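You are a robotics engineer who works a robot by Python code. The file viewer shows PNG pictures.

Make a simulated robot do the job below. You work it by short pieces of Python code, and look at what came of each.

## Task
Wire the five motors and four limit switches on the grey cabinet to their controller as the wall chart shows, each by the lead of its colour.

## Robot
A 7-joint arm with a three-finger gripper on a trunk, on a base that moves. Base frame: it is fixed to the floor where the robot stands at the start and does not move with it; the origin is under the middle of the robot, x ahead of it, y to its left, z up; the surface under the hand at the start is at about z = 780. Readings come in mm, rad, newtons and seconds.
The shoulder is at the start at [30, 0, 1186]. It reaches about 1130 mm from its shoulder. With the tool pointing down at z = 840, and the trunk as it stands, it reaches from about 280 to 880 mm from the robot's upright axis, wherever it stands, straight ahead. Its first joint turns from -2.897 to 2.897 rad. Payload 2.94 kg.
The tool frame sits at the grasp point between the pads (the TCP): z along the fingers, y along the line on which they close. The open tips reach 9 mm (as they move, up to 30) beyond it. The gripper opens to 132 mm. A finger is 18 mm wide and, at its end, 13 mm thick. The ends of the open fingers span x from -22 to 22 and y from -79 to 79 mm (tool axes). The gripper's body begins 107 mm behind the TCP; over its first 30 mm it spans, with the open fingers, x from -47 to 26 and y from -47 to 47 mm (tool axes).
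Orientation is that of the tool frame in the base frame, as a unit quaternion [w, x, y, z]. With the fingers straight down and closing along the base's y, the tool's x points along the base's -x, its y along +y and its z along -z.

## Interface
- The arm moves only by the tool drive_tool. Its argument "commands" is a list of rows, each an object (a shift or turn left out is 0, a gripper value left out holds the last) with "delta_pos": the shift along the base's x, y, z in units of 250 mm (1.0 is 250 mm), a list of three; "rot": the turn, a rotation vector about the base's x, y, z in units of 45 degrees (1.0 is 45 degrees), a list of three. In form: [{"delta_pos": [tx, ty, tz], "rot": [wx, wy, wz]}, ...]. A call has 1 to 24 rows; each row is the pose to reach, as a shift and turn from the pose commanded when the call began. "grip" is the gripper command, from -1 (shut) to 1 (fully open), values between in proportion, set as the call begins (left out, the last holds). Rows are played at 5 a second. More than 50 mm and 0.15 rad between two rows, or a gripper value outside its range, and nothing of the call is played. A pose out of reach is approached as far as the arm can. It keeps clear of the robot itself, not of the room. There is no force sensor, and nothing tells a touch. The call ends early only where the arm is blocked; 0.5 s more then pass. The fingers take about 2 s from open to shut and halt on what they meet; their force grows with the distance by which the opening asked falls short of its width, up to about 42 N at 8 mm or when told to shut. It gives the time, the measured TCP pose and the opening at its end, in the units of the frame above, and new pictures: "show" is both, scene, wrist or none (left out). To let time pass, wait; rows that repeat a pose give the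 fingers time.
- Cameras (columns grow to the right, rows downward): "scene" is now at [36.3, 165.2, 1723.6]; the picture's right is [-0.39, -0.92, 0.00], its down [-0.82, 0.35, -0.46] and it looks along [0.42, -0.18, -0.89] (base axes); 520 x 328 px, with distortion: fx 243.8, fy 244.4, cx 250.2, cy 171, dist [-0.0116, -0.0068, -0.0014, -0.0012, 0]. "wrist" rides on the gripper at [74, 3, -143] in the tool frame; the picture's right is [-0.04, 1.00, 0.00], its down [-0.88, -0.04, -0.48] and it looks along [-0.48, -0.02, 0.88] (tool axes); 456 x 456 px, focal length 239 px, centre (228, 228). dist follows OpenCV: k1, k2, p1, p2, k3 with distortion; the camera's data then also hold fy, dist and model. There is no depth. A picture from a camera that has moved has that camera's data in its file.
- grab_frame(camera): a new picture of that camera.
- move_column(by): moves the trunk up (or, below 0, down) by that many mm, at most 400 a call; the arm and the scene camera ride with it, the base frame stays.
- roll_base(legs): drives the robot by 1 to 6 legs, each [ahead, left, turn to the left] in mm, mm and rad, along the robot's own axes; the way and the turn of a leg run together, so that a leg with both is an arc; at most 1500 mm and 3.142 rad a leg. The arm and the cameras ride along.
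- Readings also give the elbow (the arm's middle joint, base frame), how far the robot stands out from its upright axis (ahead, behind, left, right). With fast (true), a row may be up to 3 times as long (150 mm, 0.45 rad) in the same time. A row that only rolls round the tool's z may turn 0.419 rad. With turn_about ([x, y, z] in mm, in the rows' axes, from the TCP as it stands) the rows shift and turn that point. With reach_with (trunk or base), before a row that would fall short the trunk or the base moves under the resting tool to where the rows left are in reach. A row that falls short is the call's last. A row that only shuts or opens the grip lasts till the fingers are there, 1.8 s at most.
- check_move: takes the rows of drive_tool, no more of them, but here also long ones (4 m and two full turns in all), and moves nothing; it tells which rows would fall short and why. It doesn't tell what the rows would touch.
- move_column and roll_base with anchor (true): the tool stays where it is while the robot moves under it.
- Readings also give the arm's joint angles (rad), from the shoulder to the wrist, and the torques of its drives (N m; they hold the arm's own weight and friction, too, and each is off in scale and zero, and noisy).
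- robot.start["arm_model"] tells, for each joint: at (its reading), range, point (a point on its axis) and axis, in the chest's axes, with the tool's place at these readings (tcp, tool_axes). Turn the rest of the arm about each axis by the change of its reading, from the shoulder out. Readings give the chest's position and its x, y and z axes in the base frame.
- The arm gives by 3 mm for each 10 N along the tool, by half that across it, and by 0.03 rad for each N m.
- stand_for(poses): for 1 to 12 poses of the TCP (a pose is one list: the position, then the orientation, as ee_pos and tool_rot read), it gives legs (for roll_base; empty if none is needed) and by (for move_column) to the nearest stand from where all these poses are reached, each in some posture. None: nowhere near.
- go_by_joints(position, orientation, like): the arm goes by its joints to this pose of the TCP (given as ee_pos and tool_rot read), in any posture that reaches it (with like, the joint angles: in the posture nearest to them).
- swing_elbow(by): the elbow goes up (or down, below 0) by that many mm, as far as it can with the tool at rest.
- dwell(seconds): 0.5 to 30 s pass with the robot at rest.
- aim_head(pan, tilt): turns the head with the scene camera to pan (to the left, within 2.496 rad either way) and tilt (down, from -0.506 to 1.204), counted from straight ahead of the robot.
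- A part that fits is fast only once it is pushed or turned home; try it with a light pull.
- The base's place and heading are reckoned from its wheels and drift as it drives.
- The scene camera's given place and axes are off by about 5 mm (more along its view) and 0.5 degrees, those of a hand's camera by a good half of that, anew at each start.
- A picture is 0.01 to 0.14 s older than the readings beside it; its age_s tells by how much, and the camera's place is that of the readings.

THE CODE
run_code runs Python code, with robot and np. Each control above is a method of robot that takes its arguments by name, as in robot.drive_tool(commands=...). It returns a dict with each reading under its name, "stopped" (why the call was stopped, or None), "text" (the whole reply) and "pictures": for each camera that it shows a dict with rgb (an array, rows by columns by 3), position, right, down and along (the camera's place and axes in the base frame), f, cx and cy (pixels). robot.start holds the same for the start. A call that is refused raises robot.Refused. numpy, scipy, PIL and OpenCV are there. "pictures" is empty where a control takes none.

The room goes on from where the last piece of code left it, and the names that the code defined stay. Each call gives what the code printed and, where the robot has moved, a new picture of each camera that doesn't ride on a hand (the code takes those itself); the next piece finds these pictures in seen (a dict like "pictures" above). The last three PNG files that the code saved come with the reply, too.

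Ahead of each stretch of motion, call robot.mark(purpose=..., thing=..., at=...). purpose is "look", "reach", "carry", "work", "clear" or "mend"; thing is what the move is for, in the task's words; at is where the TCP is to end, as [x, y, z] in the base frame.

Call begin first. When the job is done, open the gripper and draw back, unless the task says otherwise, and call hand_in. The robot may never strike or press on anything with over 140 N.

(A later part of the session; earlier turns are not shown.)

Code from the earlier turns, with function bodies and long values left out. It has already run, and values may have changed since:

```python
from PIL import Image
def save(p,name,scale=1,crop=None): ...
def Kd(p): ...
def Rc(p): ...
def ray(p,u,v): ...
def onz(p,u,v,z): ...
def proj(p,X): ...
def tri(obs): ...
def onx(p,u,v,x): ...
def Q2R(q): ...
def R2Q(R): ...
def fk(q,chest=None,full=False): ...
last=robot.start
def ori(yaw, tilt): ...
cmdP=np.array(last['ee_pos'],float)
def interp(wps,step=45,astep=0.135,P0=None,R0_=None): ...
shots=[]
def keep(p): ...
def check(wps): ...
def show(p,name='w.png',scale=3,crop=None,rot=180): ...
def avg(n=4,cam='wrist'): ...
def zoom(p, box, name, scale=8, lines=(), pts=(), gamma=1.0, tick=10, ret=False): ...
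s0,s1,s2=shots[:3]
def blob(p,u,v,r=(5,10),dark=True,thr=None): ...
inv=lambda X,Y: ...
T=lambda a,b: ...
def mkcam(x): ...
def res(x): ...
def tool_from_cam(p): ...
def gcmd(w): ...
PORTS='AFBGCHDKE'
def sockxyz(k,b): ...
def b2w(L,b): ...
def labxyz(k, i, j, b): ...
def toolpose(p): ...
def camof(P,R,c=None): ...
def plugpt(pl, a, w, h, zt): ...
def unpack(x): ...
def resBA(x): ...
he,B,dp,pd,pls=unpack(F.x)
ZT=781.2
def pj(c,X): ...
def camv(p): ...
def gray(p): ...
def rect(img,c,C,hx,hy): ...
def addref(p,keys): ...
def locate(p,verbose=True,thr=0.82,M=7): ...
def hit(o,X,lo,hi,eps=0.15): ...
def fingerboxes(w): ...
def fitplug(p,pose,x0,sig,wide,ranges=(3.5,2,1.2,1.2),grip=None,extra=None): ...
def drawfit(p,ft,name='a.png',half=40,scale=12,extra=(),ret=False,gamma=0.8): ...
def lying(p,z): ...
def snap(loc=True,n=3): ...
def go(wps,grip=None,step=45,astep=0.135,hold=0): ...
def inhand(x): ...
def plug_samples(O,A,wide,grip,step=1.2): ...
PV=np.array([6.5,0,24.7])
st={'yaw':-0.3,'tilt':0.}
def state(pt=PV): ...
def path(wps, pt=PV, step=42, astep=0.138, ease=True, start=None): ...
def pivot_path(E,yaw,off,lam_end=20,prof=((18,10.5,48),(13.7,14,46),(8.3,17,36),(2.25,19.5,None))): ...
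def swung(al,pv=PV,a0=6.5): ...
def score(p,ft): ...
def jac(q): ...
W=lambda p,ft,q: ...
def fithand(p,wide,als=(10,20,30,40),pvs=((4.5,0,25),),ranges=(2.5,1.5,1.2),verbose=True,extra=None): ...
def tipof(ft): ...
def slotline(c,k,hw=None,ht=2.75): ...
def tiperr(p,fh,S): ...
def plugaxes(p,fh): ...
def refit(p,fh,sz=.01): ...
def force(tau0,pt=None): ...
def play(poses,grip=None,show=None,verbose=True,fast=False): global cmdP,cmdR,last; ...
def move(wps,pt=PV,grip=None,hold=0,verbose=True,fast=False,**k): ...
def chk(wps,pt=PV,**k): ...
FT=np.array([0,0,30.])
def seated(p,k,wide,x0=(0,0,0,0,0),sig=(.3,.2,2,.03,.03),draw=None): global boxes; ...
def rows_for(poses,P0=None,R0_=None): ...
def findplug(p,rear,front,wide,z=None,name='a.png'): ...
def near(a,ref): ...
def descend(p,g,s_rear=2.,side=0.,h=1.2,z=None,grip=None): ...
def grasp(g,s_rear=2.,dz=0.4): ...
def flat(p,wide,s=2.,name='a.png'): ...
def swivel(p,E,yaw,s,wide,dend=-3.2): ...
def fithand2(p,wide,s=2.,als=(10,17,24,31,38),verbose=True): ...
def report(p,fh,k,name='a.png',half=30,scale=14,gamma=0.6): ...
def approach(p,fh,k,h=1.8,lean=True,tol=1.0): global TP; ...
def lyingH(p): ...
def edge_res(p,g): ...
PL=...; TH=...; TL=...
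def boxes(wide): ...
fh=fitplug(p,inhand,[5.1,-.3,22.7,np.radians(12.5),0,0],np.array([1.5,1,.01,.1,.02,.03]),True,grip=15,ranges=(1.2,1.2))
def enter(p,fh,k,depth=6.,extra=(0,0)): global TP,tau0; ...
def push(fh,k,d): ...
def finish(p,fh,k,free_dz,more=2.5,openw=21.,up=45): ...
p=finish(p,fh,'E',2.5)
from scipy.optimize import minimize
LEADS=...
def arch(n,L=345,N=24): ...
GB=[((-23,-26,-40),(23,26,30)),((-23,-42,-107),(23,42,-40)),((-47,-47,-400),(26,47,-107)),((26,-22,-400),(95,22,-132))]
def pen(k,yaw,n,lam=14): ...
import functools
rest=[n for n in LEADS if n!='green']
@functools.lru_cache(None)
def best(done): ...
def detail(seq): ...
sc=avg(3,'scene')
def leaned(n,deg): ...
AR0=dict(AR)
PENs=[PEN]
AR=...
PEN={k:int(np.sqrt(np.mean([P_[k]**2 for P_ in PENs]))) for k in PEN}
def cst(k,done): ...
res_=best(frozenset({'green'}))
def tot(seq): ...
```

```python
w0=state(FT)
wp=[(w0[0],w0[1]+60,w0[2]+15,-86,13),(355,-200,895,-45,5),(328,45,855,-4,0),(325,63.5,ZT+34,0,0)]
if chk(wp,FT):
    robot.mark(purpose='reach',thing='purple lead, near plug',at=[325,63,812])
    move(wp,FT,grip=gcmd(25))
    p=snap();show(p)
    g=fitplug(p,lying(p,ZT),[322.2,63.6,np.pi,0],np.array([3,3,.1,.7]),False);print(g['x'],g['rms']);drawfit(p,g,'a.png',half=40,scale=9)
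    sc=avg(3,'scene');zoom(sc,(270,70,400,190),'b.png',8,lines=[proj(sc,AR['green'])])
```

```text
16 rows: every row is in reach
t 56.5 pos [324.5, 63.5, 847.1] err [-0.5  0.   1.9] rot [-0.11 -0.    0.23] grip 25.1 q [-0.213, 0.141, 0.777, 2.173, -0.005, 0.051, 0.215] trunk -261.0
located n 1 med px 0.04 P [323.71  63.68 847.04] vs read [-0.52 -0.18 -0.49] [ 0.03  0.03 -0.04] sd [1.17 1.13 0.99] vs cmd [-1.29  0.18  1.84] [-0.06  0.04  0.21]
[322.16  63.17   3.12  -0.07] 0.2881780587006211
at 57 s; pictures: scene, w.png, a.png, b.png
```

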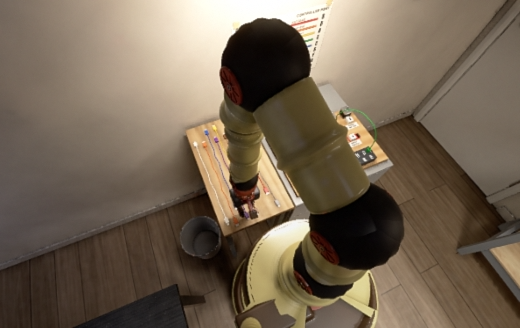

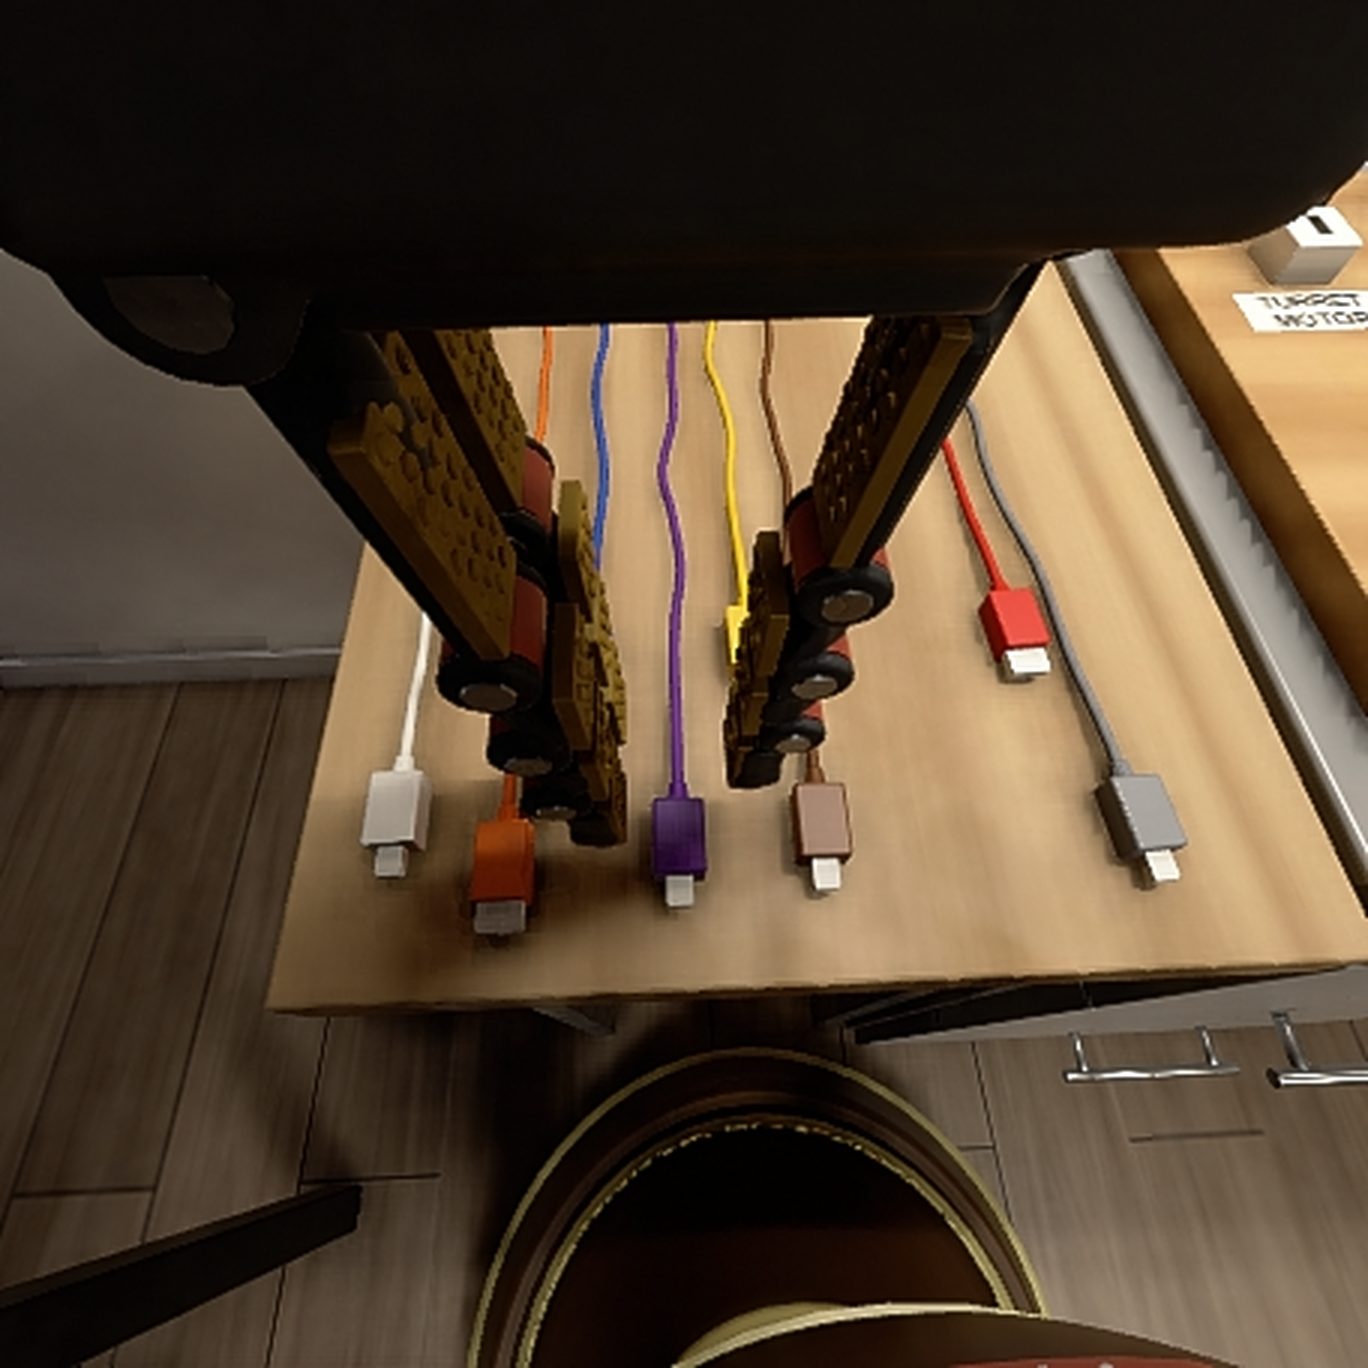

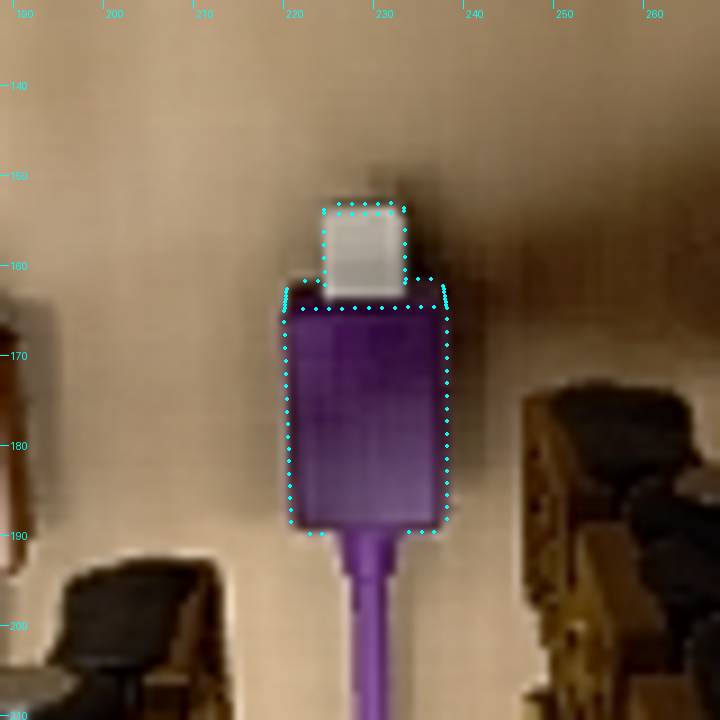

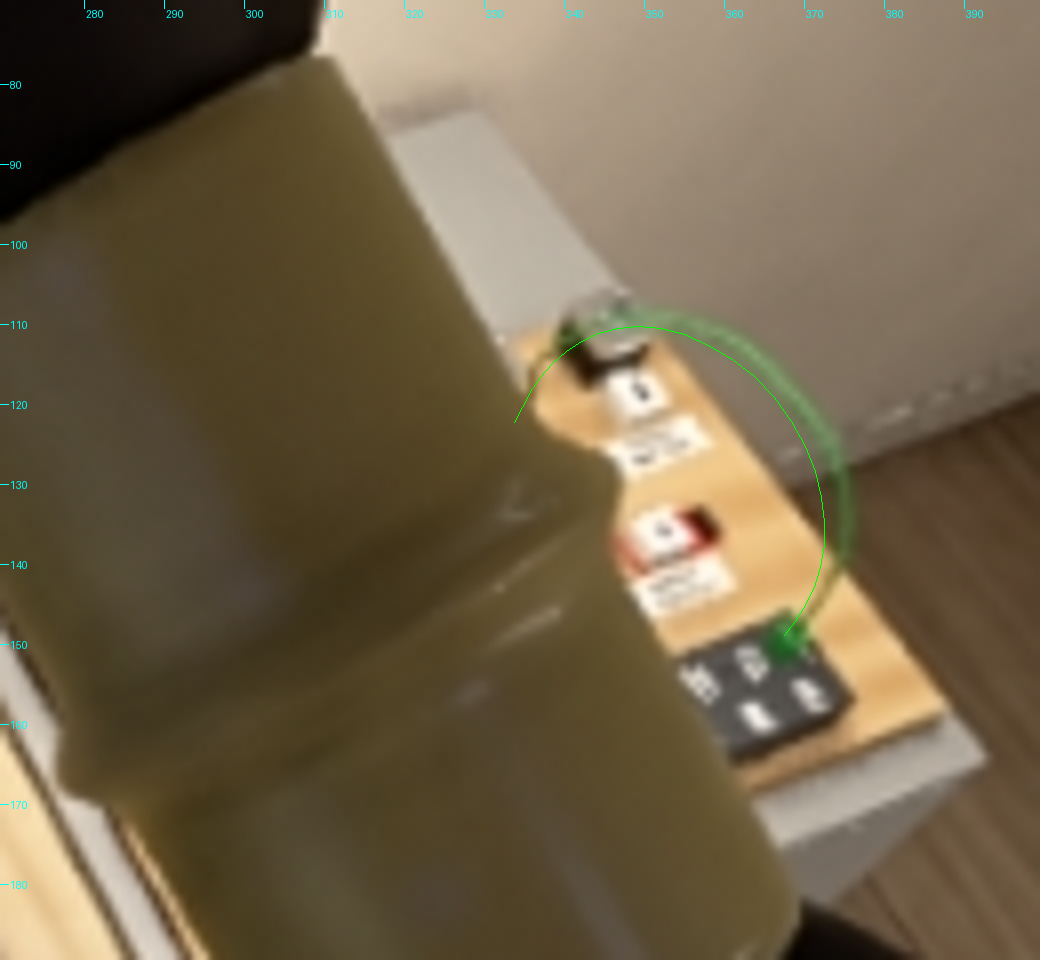

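```python
def motorline(c,k,h=38,hw=21,ch=4.5,cx=232):
    y=180-90*(int(k[1])-1);P_=[(-hw+ch,-hw),(hw-ch,-hw),(hw,-hw+ch),(hw,hw-ch),(hw-ch,hw),(-hw+ch,hw),(-hw,hw-ch),(-hw,-hw+ch),(-hw+ch,-hw)]
    return pj(c,b2w([(cx+a,y+b,h) for a,b in P_],B))
a=zoom(shots[9],(70,0,215,125),'',5,lines=[motorline(camv(shots[9]),'m5')],ret=True)
b=zoom(shots[9],(135,130,215,220),'',7,lines=[motorline(camv(shots[9]),'m4')],ret=True)
c_=zoom(s2,(75,280,140,350),'',8,lines=[motorline(camv(s2),'m5')],ret=True)
im=Image.new('RGB',(1820,640));im.paste(a,(0,0));im.paste(b,(730,0));im.paste(c_,(1295,0));im.save('c.png')
p,g=descend(p,g,s_rear=3.5)
```

```text
t 57.9 pos [325.9, 63.2, 810.8] err [-1.08  0.25  0.24] rot [-0.11  0.12 -0.11] grip 25.1 q [-0.208, 0.243, 0.829, 2.101, -0.003, -0.033, 0.232] trunk -267.0
no board patches; P [326.3   63.07 811.27] vs cmd [-0.68  0.11  0.71]
in tool [ 3.35  0.51 24.9 ] yaw err -0.1 rms 0.34 tip height 0.1 [-0.78, -19.3, -14.62, 0.1, 0.04, 0.08, -0.09]
at 58 s; pictures: scene, c.png, b.png
```

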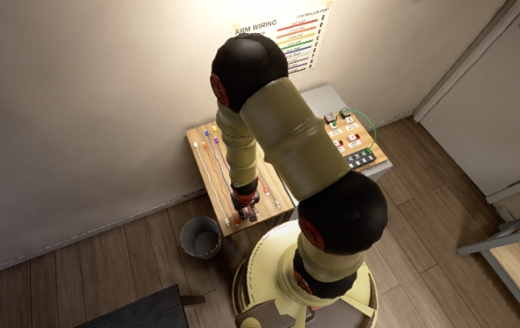

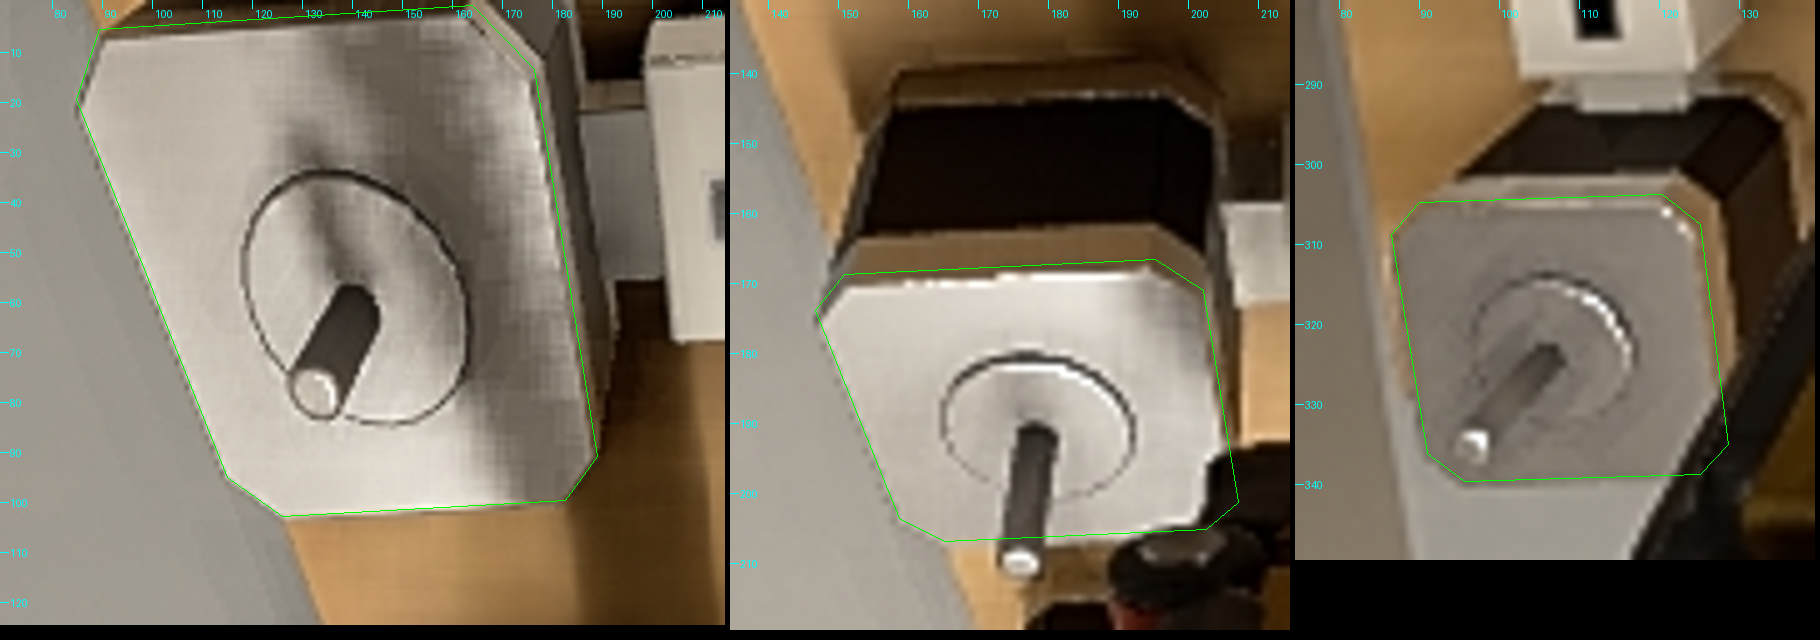

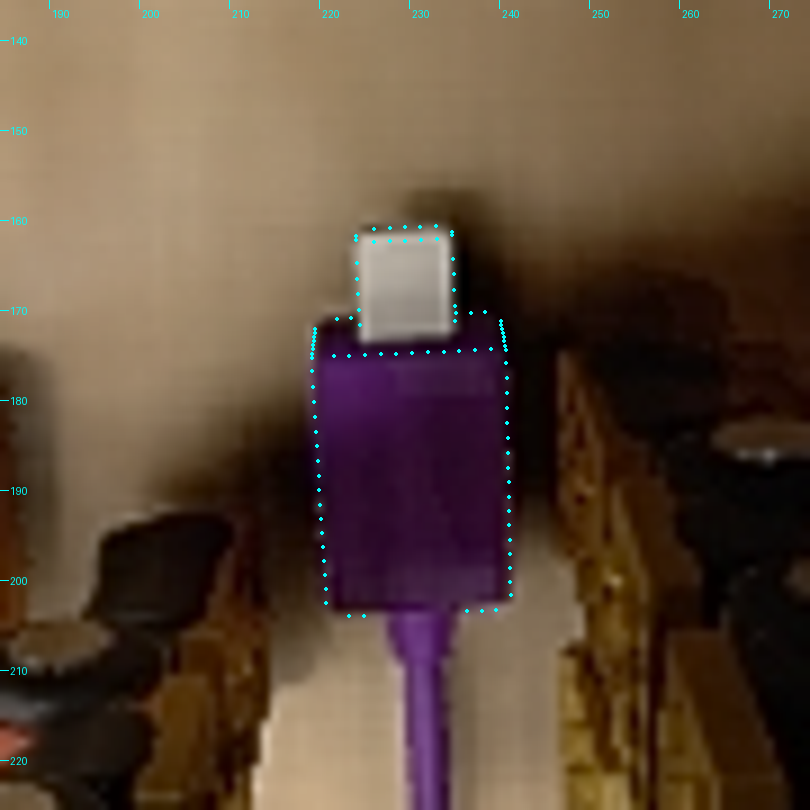

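```python
grasp(g,3.5)
assert 13<last['grip_width']<17
def station(k): return b2w((232,180-90*(int(k[1])-1)-21,38.3),B)
E=station('m3');print(E)
w0=state()
wp=[w0+[5,0,40,0,0],(430,55,1000,0,0),(595,30,1165,0,0),(672,-110,1190,0,0),(682,-225,1150,-8,0),(660,-345,1050,-45,12),(605,-425,945,-82,36),(E[0]+2,E[1]-27,E[2]+40,-90,47),(E[0]+2,E[1]-27,E[2]+9.5,-90,48)]
if chk(wp):
    robot.mark(purpose='carry',thing='purple lead, first plug toward the elbow switch',at=[591,-421,875])
    move(wp)
    p=snap();show(p);fh=flat(p,False,3.5)
    print('pivot at',p['Pv']+p['Rv'].apply(PV)-E)
def scene(name='s.png',box=(170,60,410,240),scale=6):
    sc=avg(3,'scene');zoom(sc,box,name,scale);return sc
sc=scene()
```

```text
t 59.6 pos [326.5, 63.5, 812.5] err [-0.49  0.03  1.54] rot [-0.11  0.23 -0.11] grip 14.7 q [-0.209, 0.243, 0.826, 2.103, 0.016, -0.03, 0.216] trunk -272.0
[ 589.02 -408.32  841.58]
33 rows: every row is in reach
t 68.1 pos [591.0, -421.3, 875.7] err [-0.02  0.02  3.26] rot [0.02 0.14 0.12] grip 15.2 q [0.379, 0.543, 0.878, 1.161, -1.4, 0.777, 2.363] trunk -266.0
located n 4 med px 0.07 P [ 590.79 -421.22  875.8 ] vs read [-0.02 -0.75  0.24] [ 0.01 -0.08 -0.01] sd [0.22 0.44 0.4 ] vs cmd [-0.23  0.1   3.36] [ 0.03 -0.    0.11]
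in hand [ 3.67  0.71 24.84] 89.1 rms 0.24
pivot at [  1.79 -26.89  12.85]
at 68 s; pictures: scene, w.png, a.png, s.png
```

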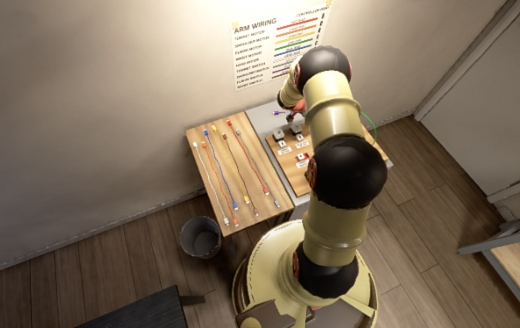

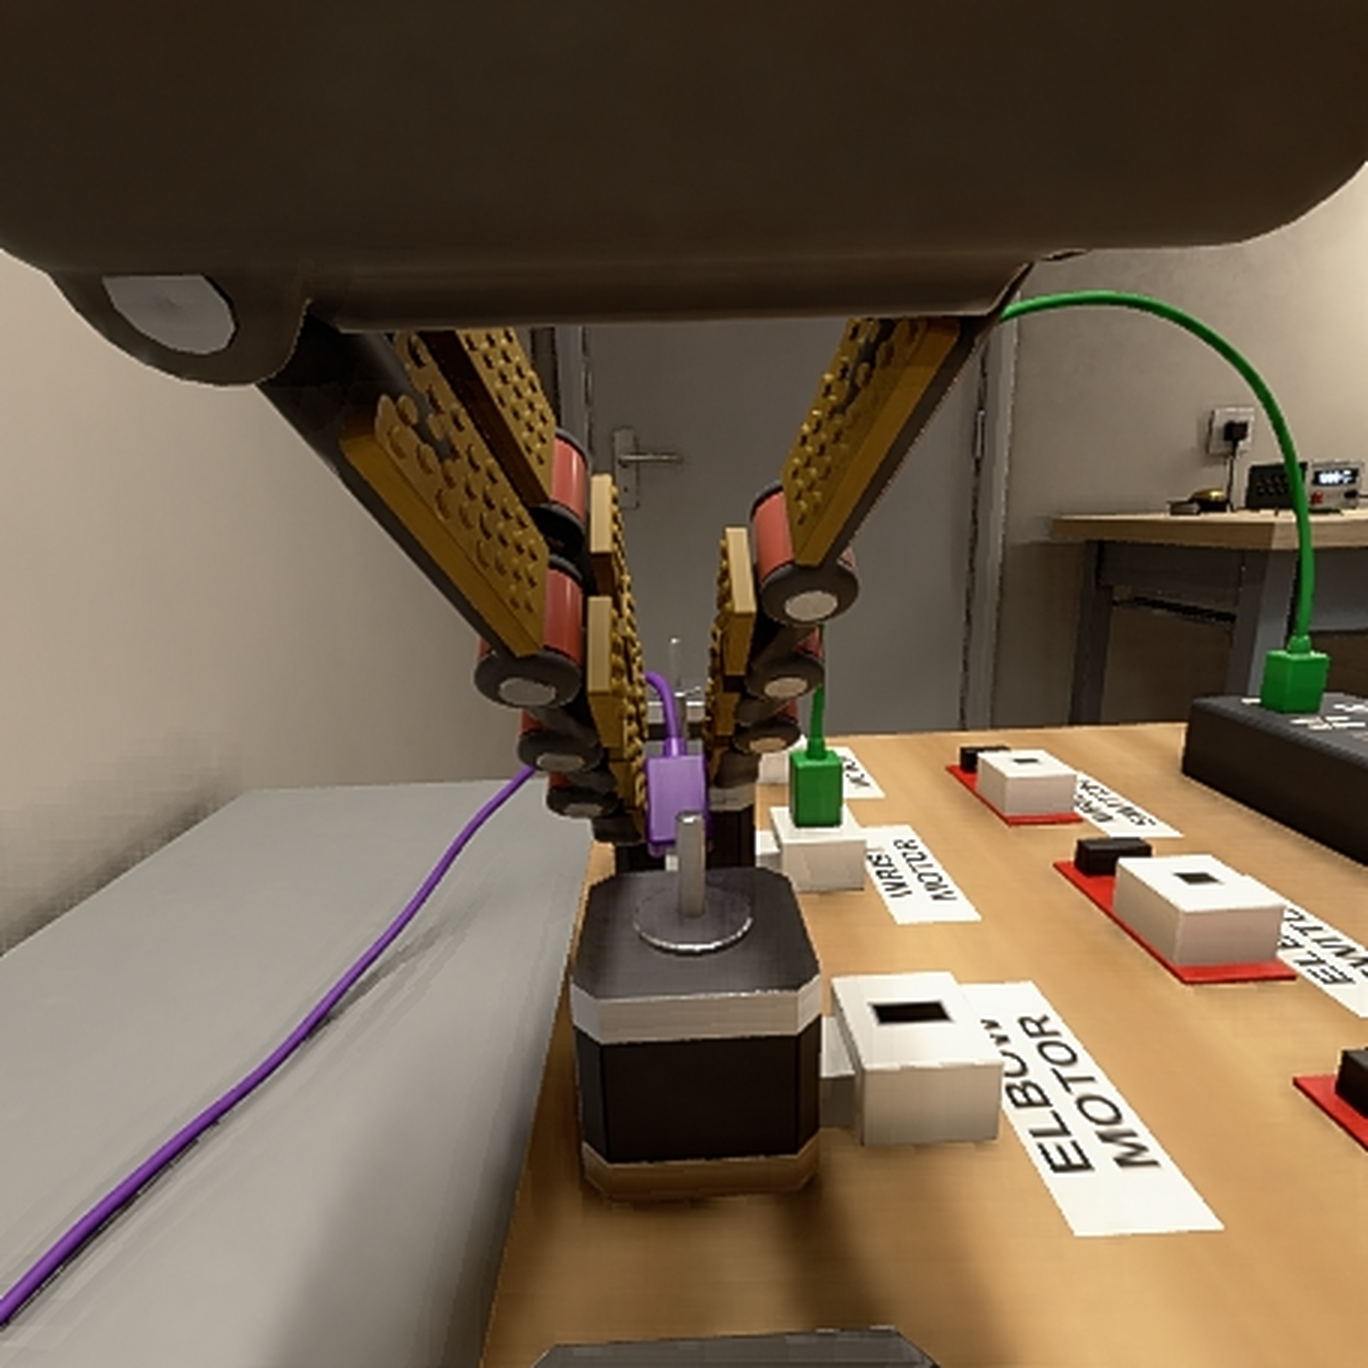

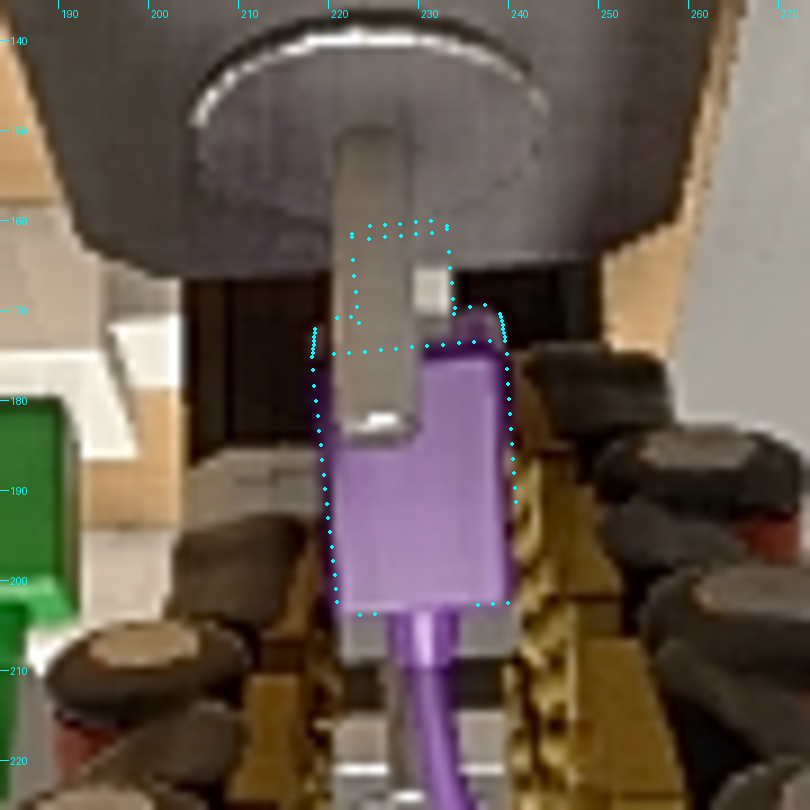

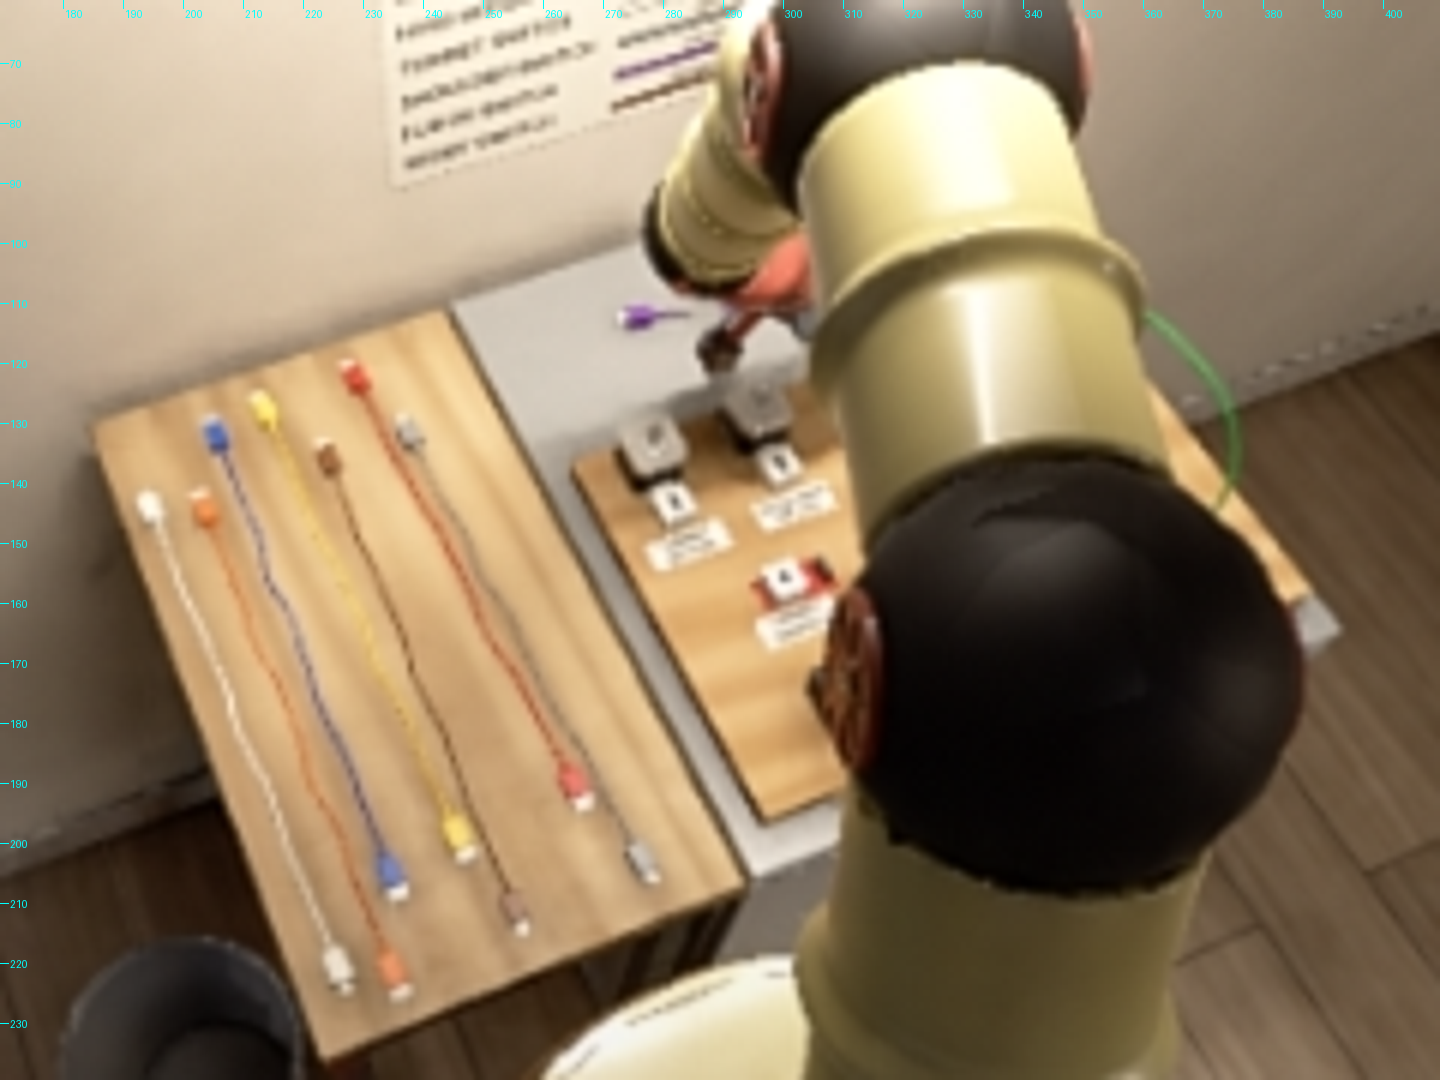

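```python
robot.mark(purpose='work',thing='purple lead, first plug: swivel it upright',at=[589,-404,888])
p,fh=swivel(p,E,-90,3.7,False,dend=-2.3);pc_=p
```

```text
t 71.0 pos [588.4, -405.6, 886.8] err [-0.62 -1.82  2.62] rot [-0.7   0.12 -0.27] grip 15.2 q [0.508, 0.585, 0.574, 1.314, -0.611, 0.571, 1.571] trunk -266.0
located n 8 med px 0.10 P [ 588.13 -405.36  886.54] vs read [-0.34 -0.16 -0.07] [-0.04  0.09 -0.07] sd [0.24 0.36 0.6 ] vs cmd [-0.89 -1.58  2.36] [-0.68  0.22 -0.34]
in hand [ 1.93  0.34 22.3 ] alpha 22.1 rms 0.31 [0.3  0.36 0.52 0.68]
tongue top root/tip (back,up) [(np.float64(0.4), np.float64(1.6)), (np.float64(0.2), np.float64(-6.0))]
at 71 s; pictures: scene, a.png
```

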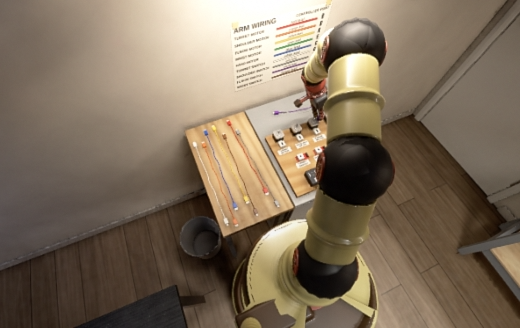

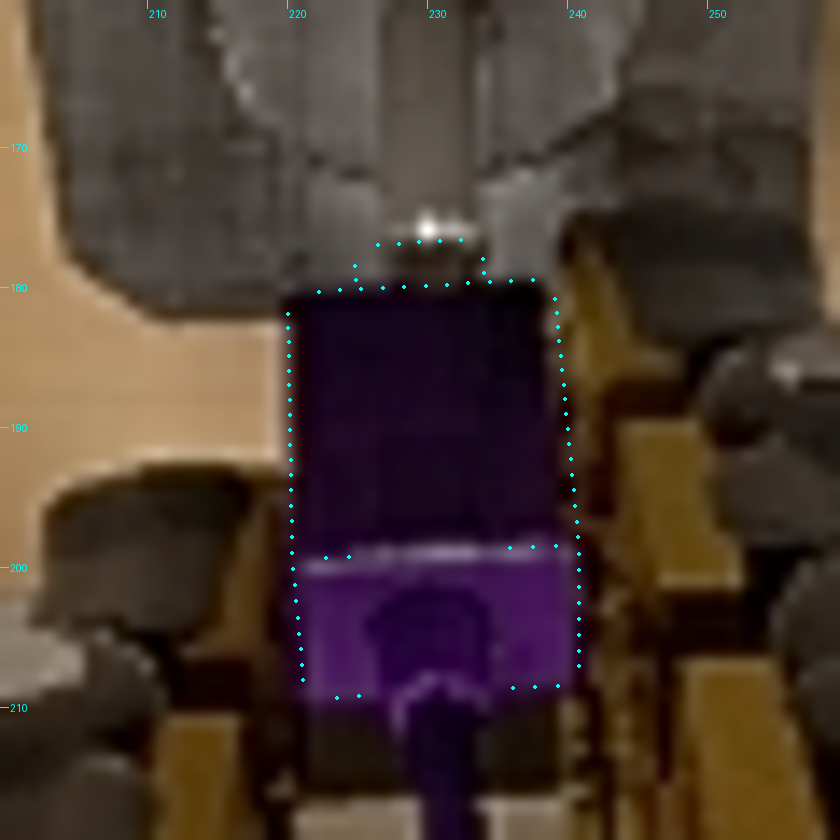

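```python
def contact_z(pc,fh,E,yaw):
    # depth along the line of sight, from the tongue lying against the edge
    b=np.array([np.cos(np.radians(yaw)),np.sin(np.radians(yaw)),0]);r_=[W(pc,fh,(a,0,TH/2))-E for a in (PL,PL+TL)]
    t=np.clip((r_[0][2]+1)/(r_[0][2]-r_[1][2]),0,1);gap=min((r_[0]+(r_[1]-r_[0])*t)@b,r_[1]@b)
    return fh['x'][2]-(gap+.1)/.62*.7
def hoverfit(p,fh,z,k):
    best=None;out=[]
    for da in (-5,-2.5,0,2.5,5):
        al=fh['x'][3]+np.radians(da);x0=[fh['x'][0]-(z-fh['x'][2])*.42-np.radians(da)*5,fh['x'][1],z,al,0,0]
        g=fitplug(p,inhand,x0,np.array([1.5,1,.01,.1,.015,.02]),fh['wide'],grip=15,ranges=(1.3,1.2,1.));sc=score(p,g);g['sc']=np.sqrt(np.minimum(sc,.4)).sum()-g['rms']*.5
        out.append((round(np.degrees(g['x'][3]),1),round(g['x'][0],1),round(g['sc'],2)))
        if best is None or g['sc']>best['sc']: best=g
    print([tuple(map(float,o)) for o in out],'->',best['x'][:3],'%.1f'%np.degrees(best['x'][3]));report(p,best,k,scale=16);return best
z=contact_z(pc_,fh,E,-90);print(z)
TP=tipof(fh);lam=np.degrees(fh['x'][3]);S=sockxyz('s3',B)
robot.mark(purpose='carry',thing='purple lead, first plug to the elbow switch',at=[457,-424,876])
w0=state(TP)
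move([w0+[0,-6,10,0,0],(570,-420,885,-90,lam),(490,-428,880,-90,lam),(S[0]+3,S[1],S[2]+22,-89.9,lam),(S[0]+1,S[1]+.5,S[2]+4,-89.9,lam)],pt=TP,step=30)
p=snap();show(p);fh=hoverfit(p,fh,z,'s3')
```

```text
21.944512719882
t 73.3 pos [458.7, -426.0, 879.7] err [ 0.52 -0.49  3.56] rot [-0.06  0.17 -0.05] grip 15.2 q [0.649, 0.356, 0.791, 1.496, -0.895, 0.396, 1.738] trunk -266.0
located n 20 med px 0.09 P [ 458.06 -425.57  879.08] vs read [-0.65  0.23 -0.57] [ 0.06  0.04 -0.04] sd [0.14 0.1  0.12] vs cmd [-0.12 -0.06  2.93] [ 0.01  0.15 -0.14]
[(22.3, 2.1, 2.42), (22.5, 2.1, 2.42), (22.5, 2.1, 2.43), (22.6, 2.1, 2.43), (22.7, 2.0, 2.41)] -> [ 2.05 -0.11 21.94] 22.6
s3 tip err [0.36 0.96 7.22] axis tilt [-0.85  0.5 ] yaw 0.2
at 73 s; pictures: scene, w.png, a.png
```

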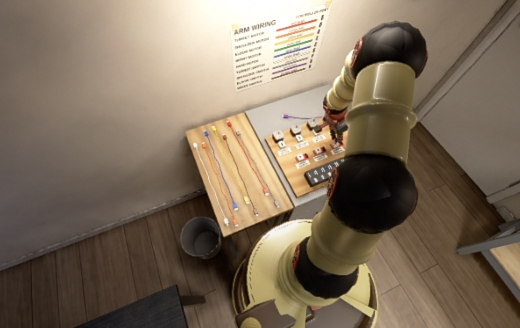

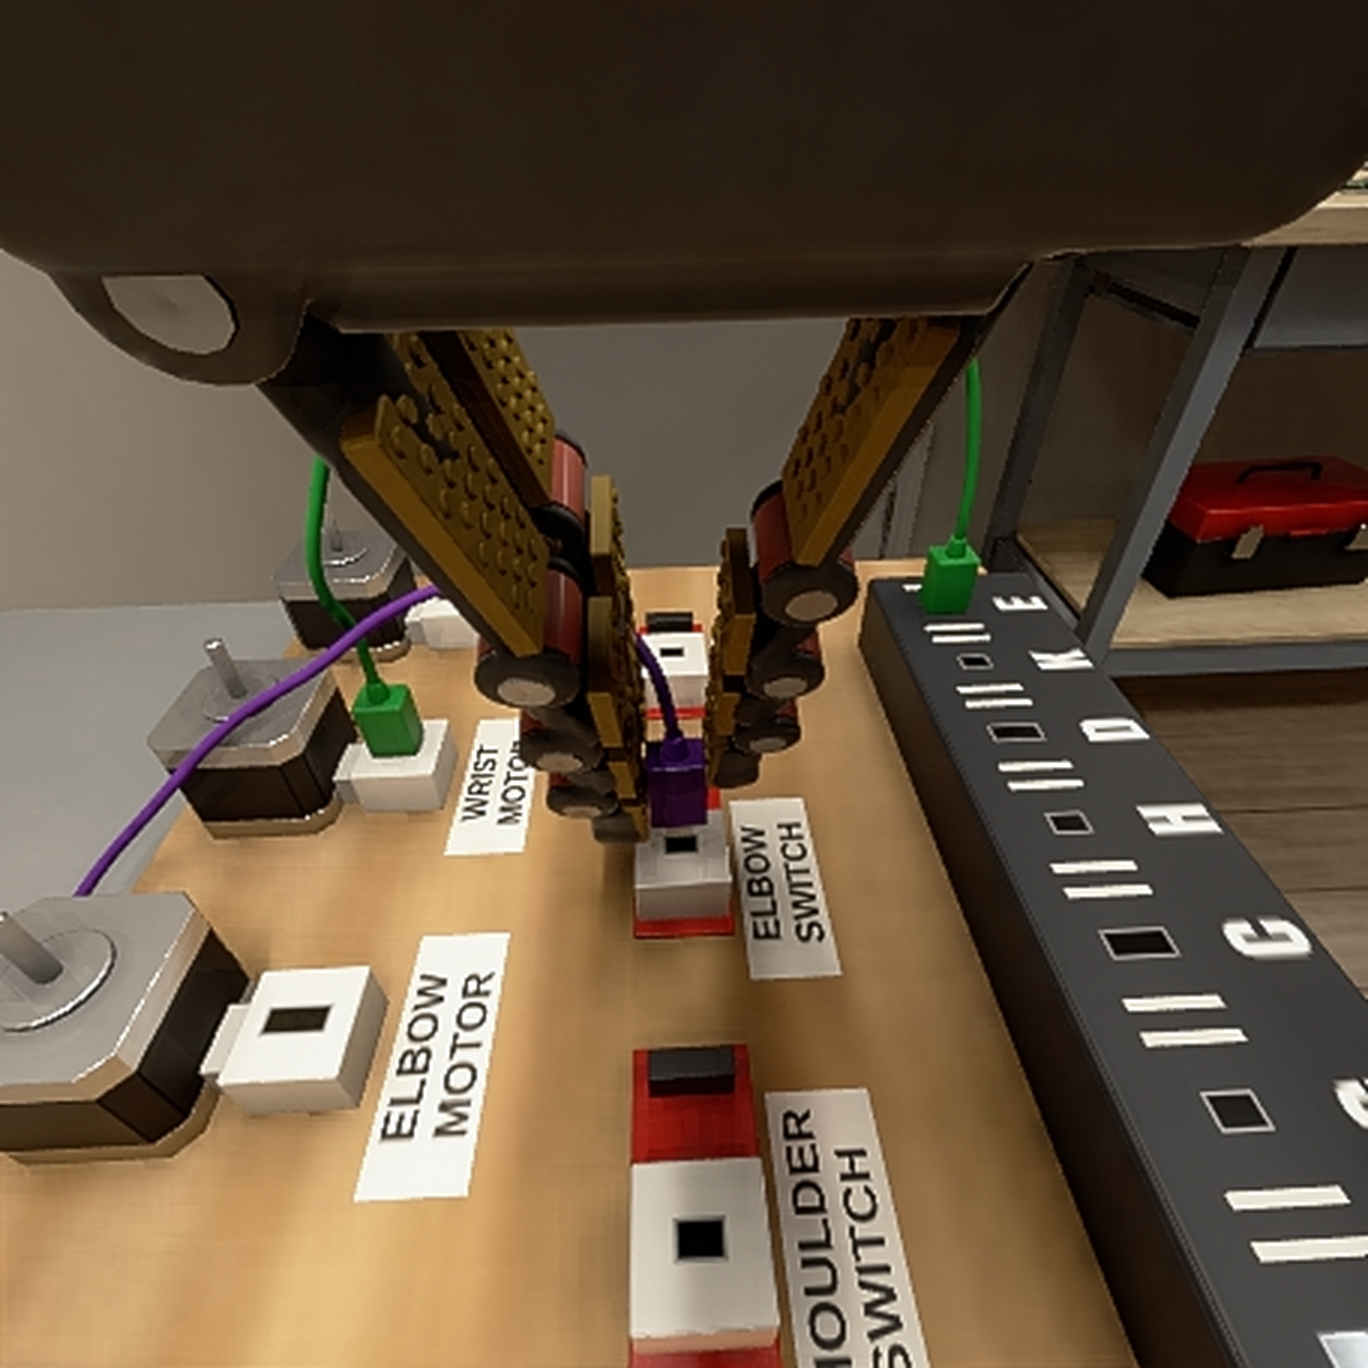

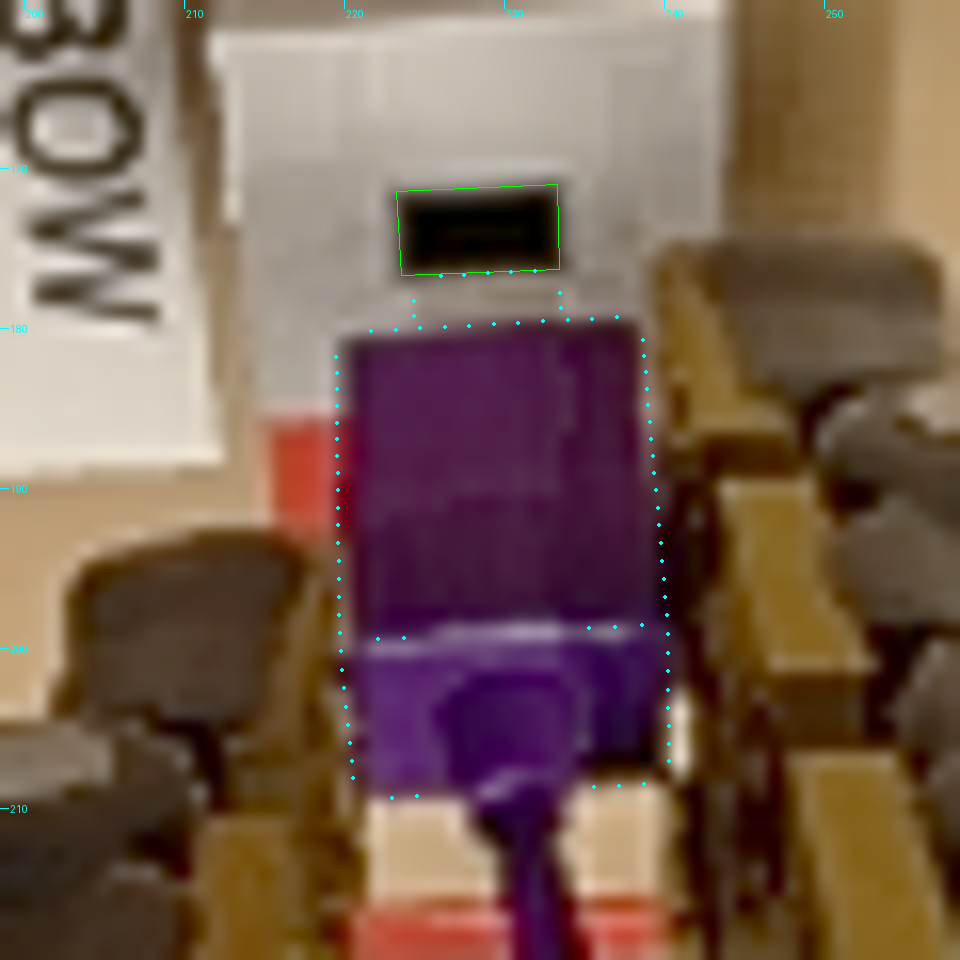

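```python
p=approach(p,fh,'s3');fh=hoverfit(p,fh,z,'s3')
```

```text
t 74.2 pos [457.8, -426.7, 872.8] err [-0.01 -0.24  2.07] rot [-0.13  0.11  0.04] grip 15.2 q [0.653, 0.361, 0.799, 1.485, -0.908, 0.393, 1.747] trunk -272.0
located n 20 med px 0.08 P [ 457.74 -426.79  873.21] vs read [ 0.25 -0.14 -0.2 ] [ 0.1   0.01 -0.08] sd [0.13 0.09 0.12] vs cmd [-0.07 -0.32  2.49] [-0.03  0.2  -0.05]
[(15.7, 2.5, 1.69), (22.6, 2.2, 2.42), (22.7, 2.2, 2.43), (22.9, 2.2, 2.43), (24.0, 1.9, 2.05)] -> [ 2.15 -0.08 21.94] 22.9
s3 tip err [ 0.03 -0.05  1.32] axis tilt [-0.94  0.77] yaw 0.2
at 74 s; pictures: scene, a.png
```

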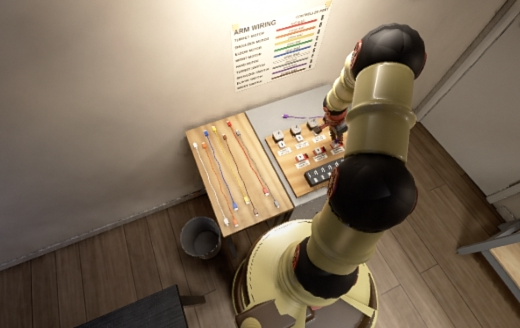

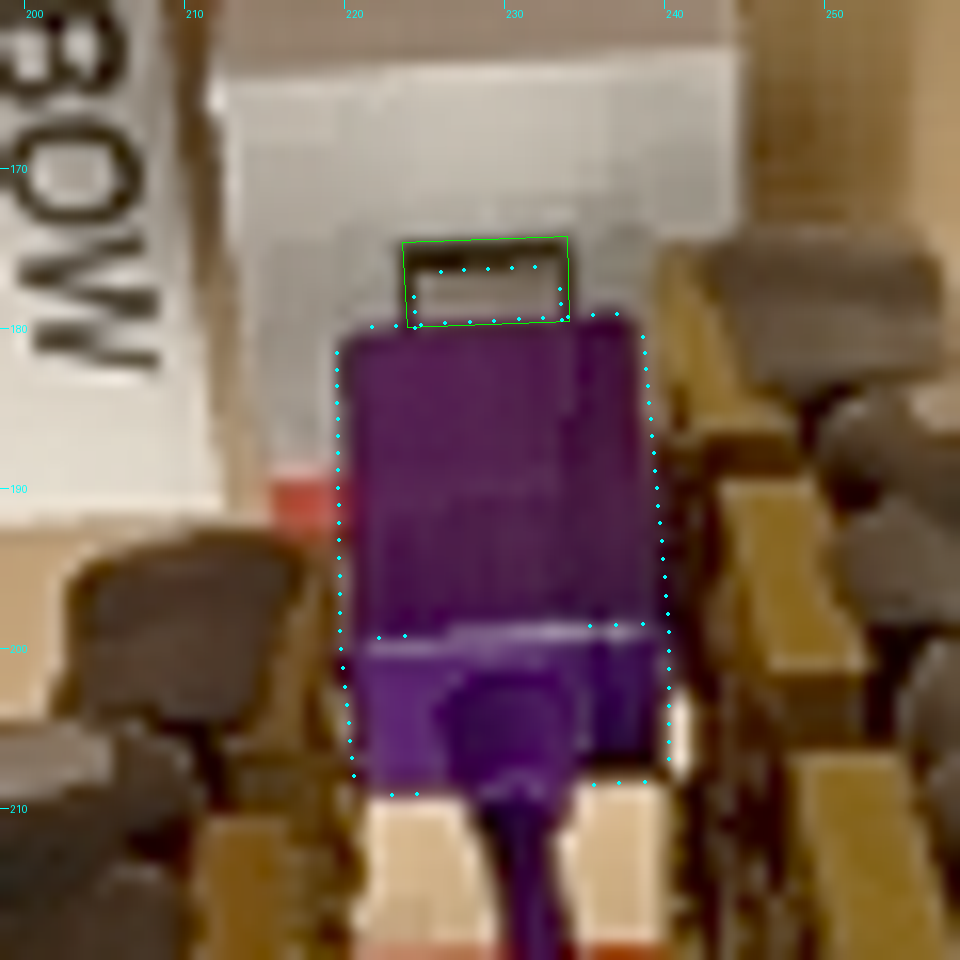

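```python
def insert(p,fh,k,name,extra=(0,0),**kw):
    free=(p['Pv']-p['cmdP'])[2]
    robot.mark(purpose='work',thing=name,at=list(cmdP+[0,0,-10]))
    q=enter(p,fh,k,6.5,extra);e=tiperr(q,fh,sockxyz(k,B))
    if e[2]>-1.7: print('NOT IN');return q,False
    return home(q,fh,k,free,**kw)
def home(q,fh,k,free,**kw):
    e=tiperr(q,fh,sockxyz(k,B));dz=(q['Pv']-q['cmdP'])[2]-free
    q=push(fh,k,[0,0,-(TL+e[2])-(9.5-dz)]);e=tiperr(q,fh,sockxyz(k,B))
    if e[2]>-6.6: print('SHORT');return q,False
    q=finish(q,fh,k,free,more=0,**kw);return q,last['grip_width']>17
p,ok=insert(p,fh,'s3','purple lead, push the plug into the elbow switch');print(ok)
sc=scene()
```

```text
located n 20 med px 0.07 P [ 457.47 -426.75  868.94] vs read [0.98 0.51 0.67] [ 0.04  0.   -0.15] sd [0.13 0.09 0.11] vs cmd [-0.31 -0.34  6.04] [-0.07  0.15 -0.12]
s3 tip err [-0.21 -0.05 -2.95] axis tilt [-0.9   0.73] yaw 0.1
F [-0.14  0.47  7.45]
located n 19 med px 0.08 P [ 457.35 -426.33  864.35] vs read [ 0.55 -0.03  0.03] [ 0.01 -0.02 -0.12] sd [0.12 0.08 0.11] vs cmd [-0.43  0.08 12.13] [-0.39  0.11 -0.17]
s3 tip err [-0.29  0.08 -7.5 ] axis tilt [-0.85  0.41] yaw 0.1
F [-3.32  2.5  22.15]
located n 18 med px 0.07 P [ 457.25 -426.52  864.35] vs read [ 0.54 -0.29 -0.3 ] [-0.06 -0.04 -0.15] sd [0.12 0.08 0.11] vs cmd [-0.53 -0.11  0.48] [ 0.12  0.05 -0.12]
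s3 tip err [-0.33  0.35 -7.56] axis tilt [-0.79  0.92] yaw 0.1
F [ 1.75  0.9  -3.93]
t 80.3 pos [455.0, -416.5, 909.2] err [-2.77  0.91  1.33] rot [-0.2   0.19  0.03] grip 21.3 q [0.639, 0.288, 0.773, 1.55, -0.846, 0.421, 1.693] trunk -272.0
located n 22 med px 0.08 P [ 454.99 -415.79  909.92] vs read [ 0.05 -0.15  0.42] [ 0.01 -0.03 -0.04] sd [0.18 0.13 0.13] vs cmd [-2.78  1.63  2.06] [-0.16  0.09 -0.06]
s3 seat offset [ 0.11 -0.03  1.45] tilt [-0.06  0.79] sd [0.25 0.2  0.71] rms 0.21
True
at 80 s; pictures: scene, b.png, w.png, s.png
```

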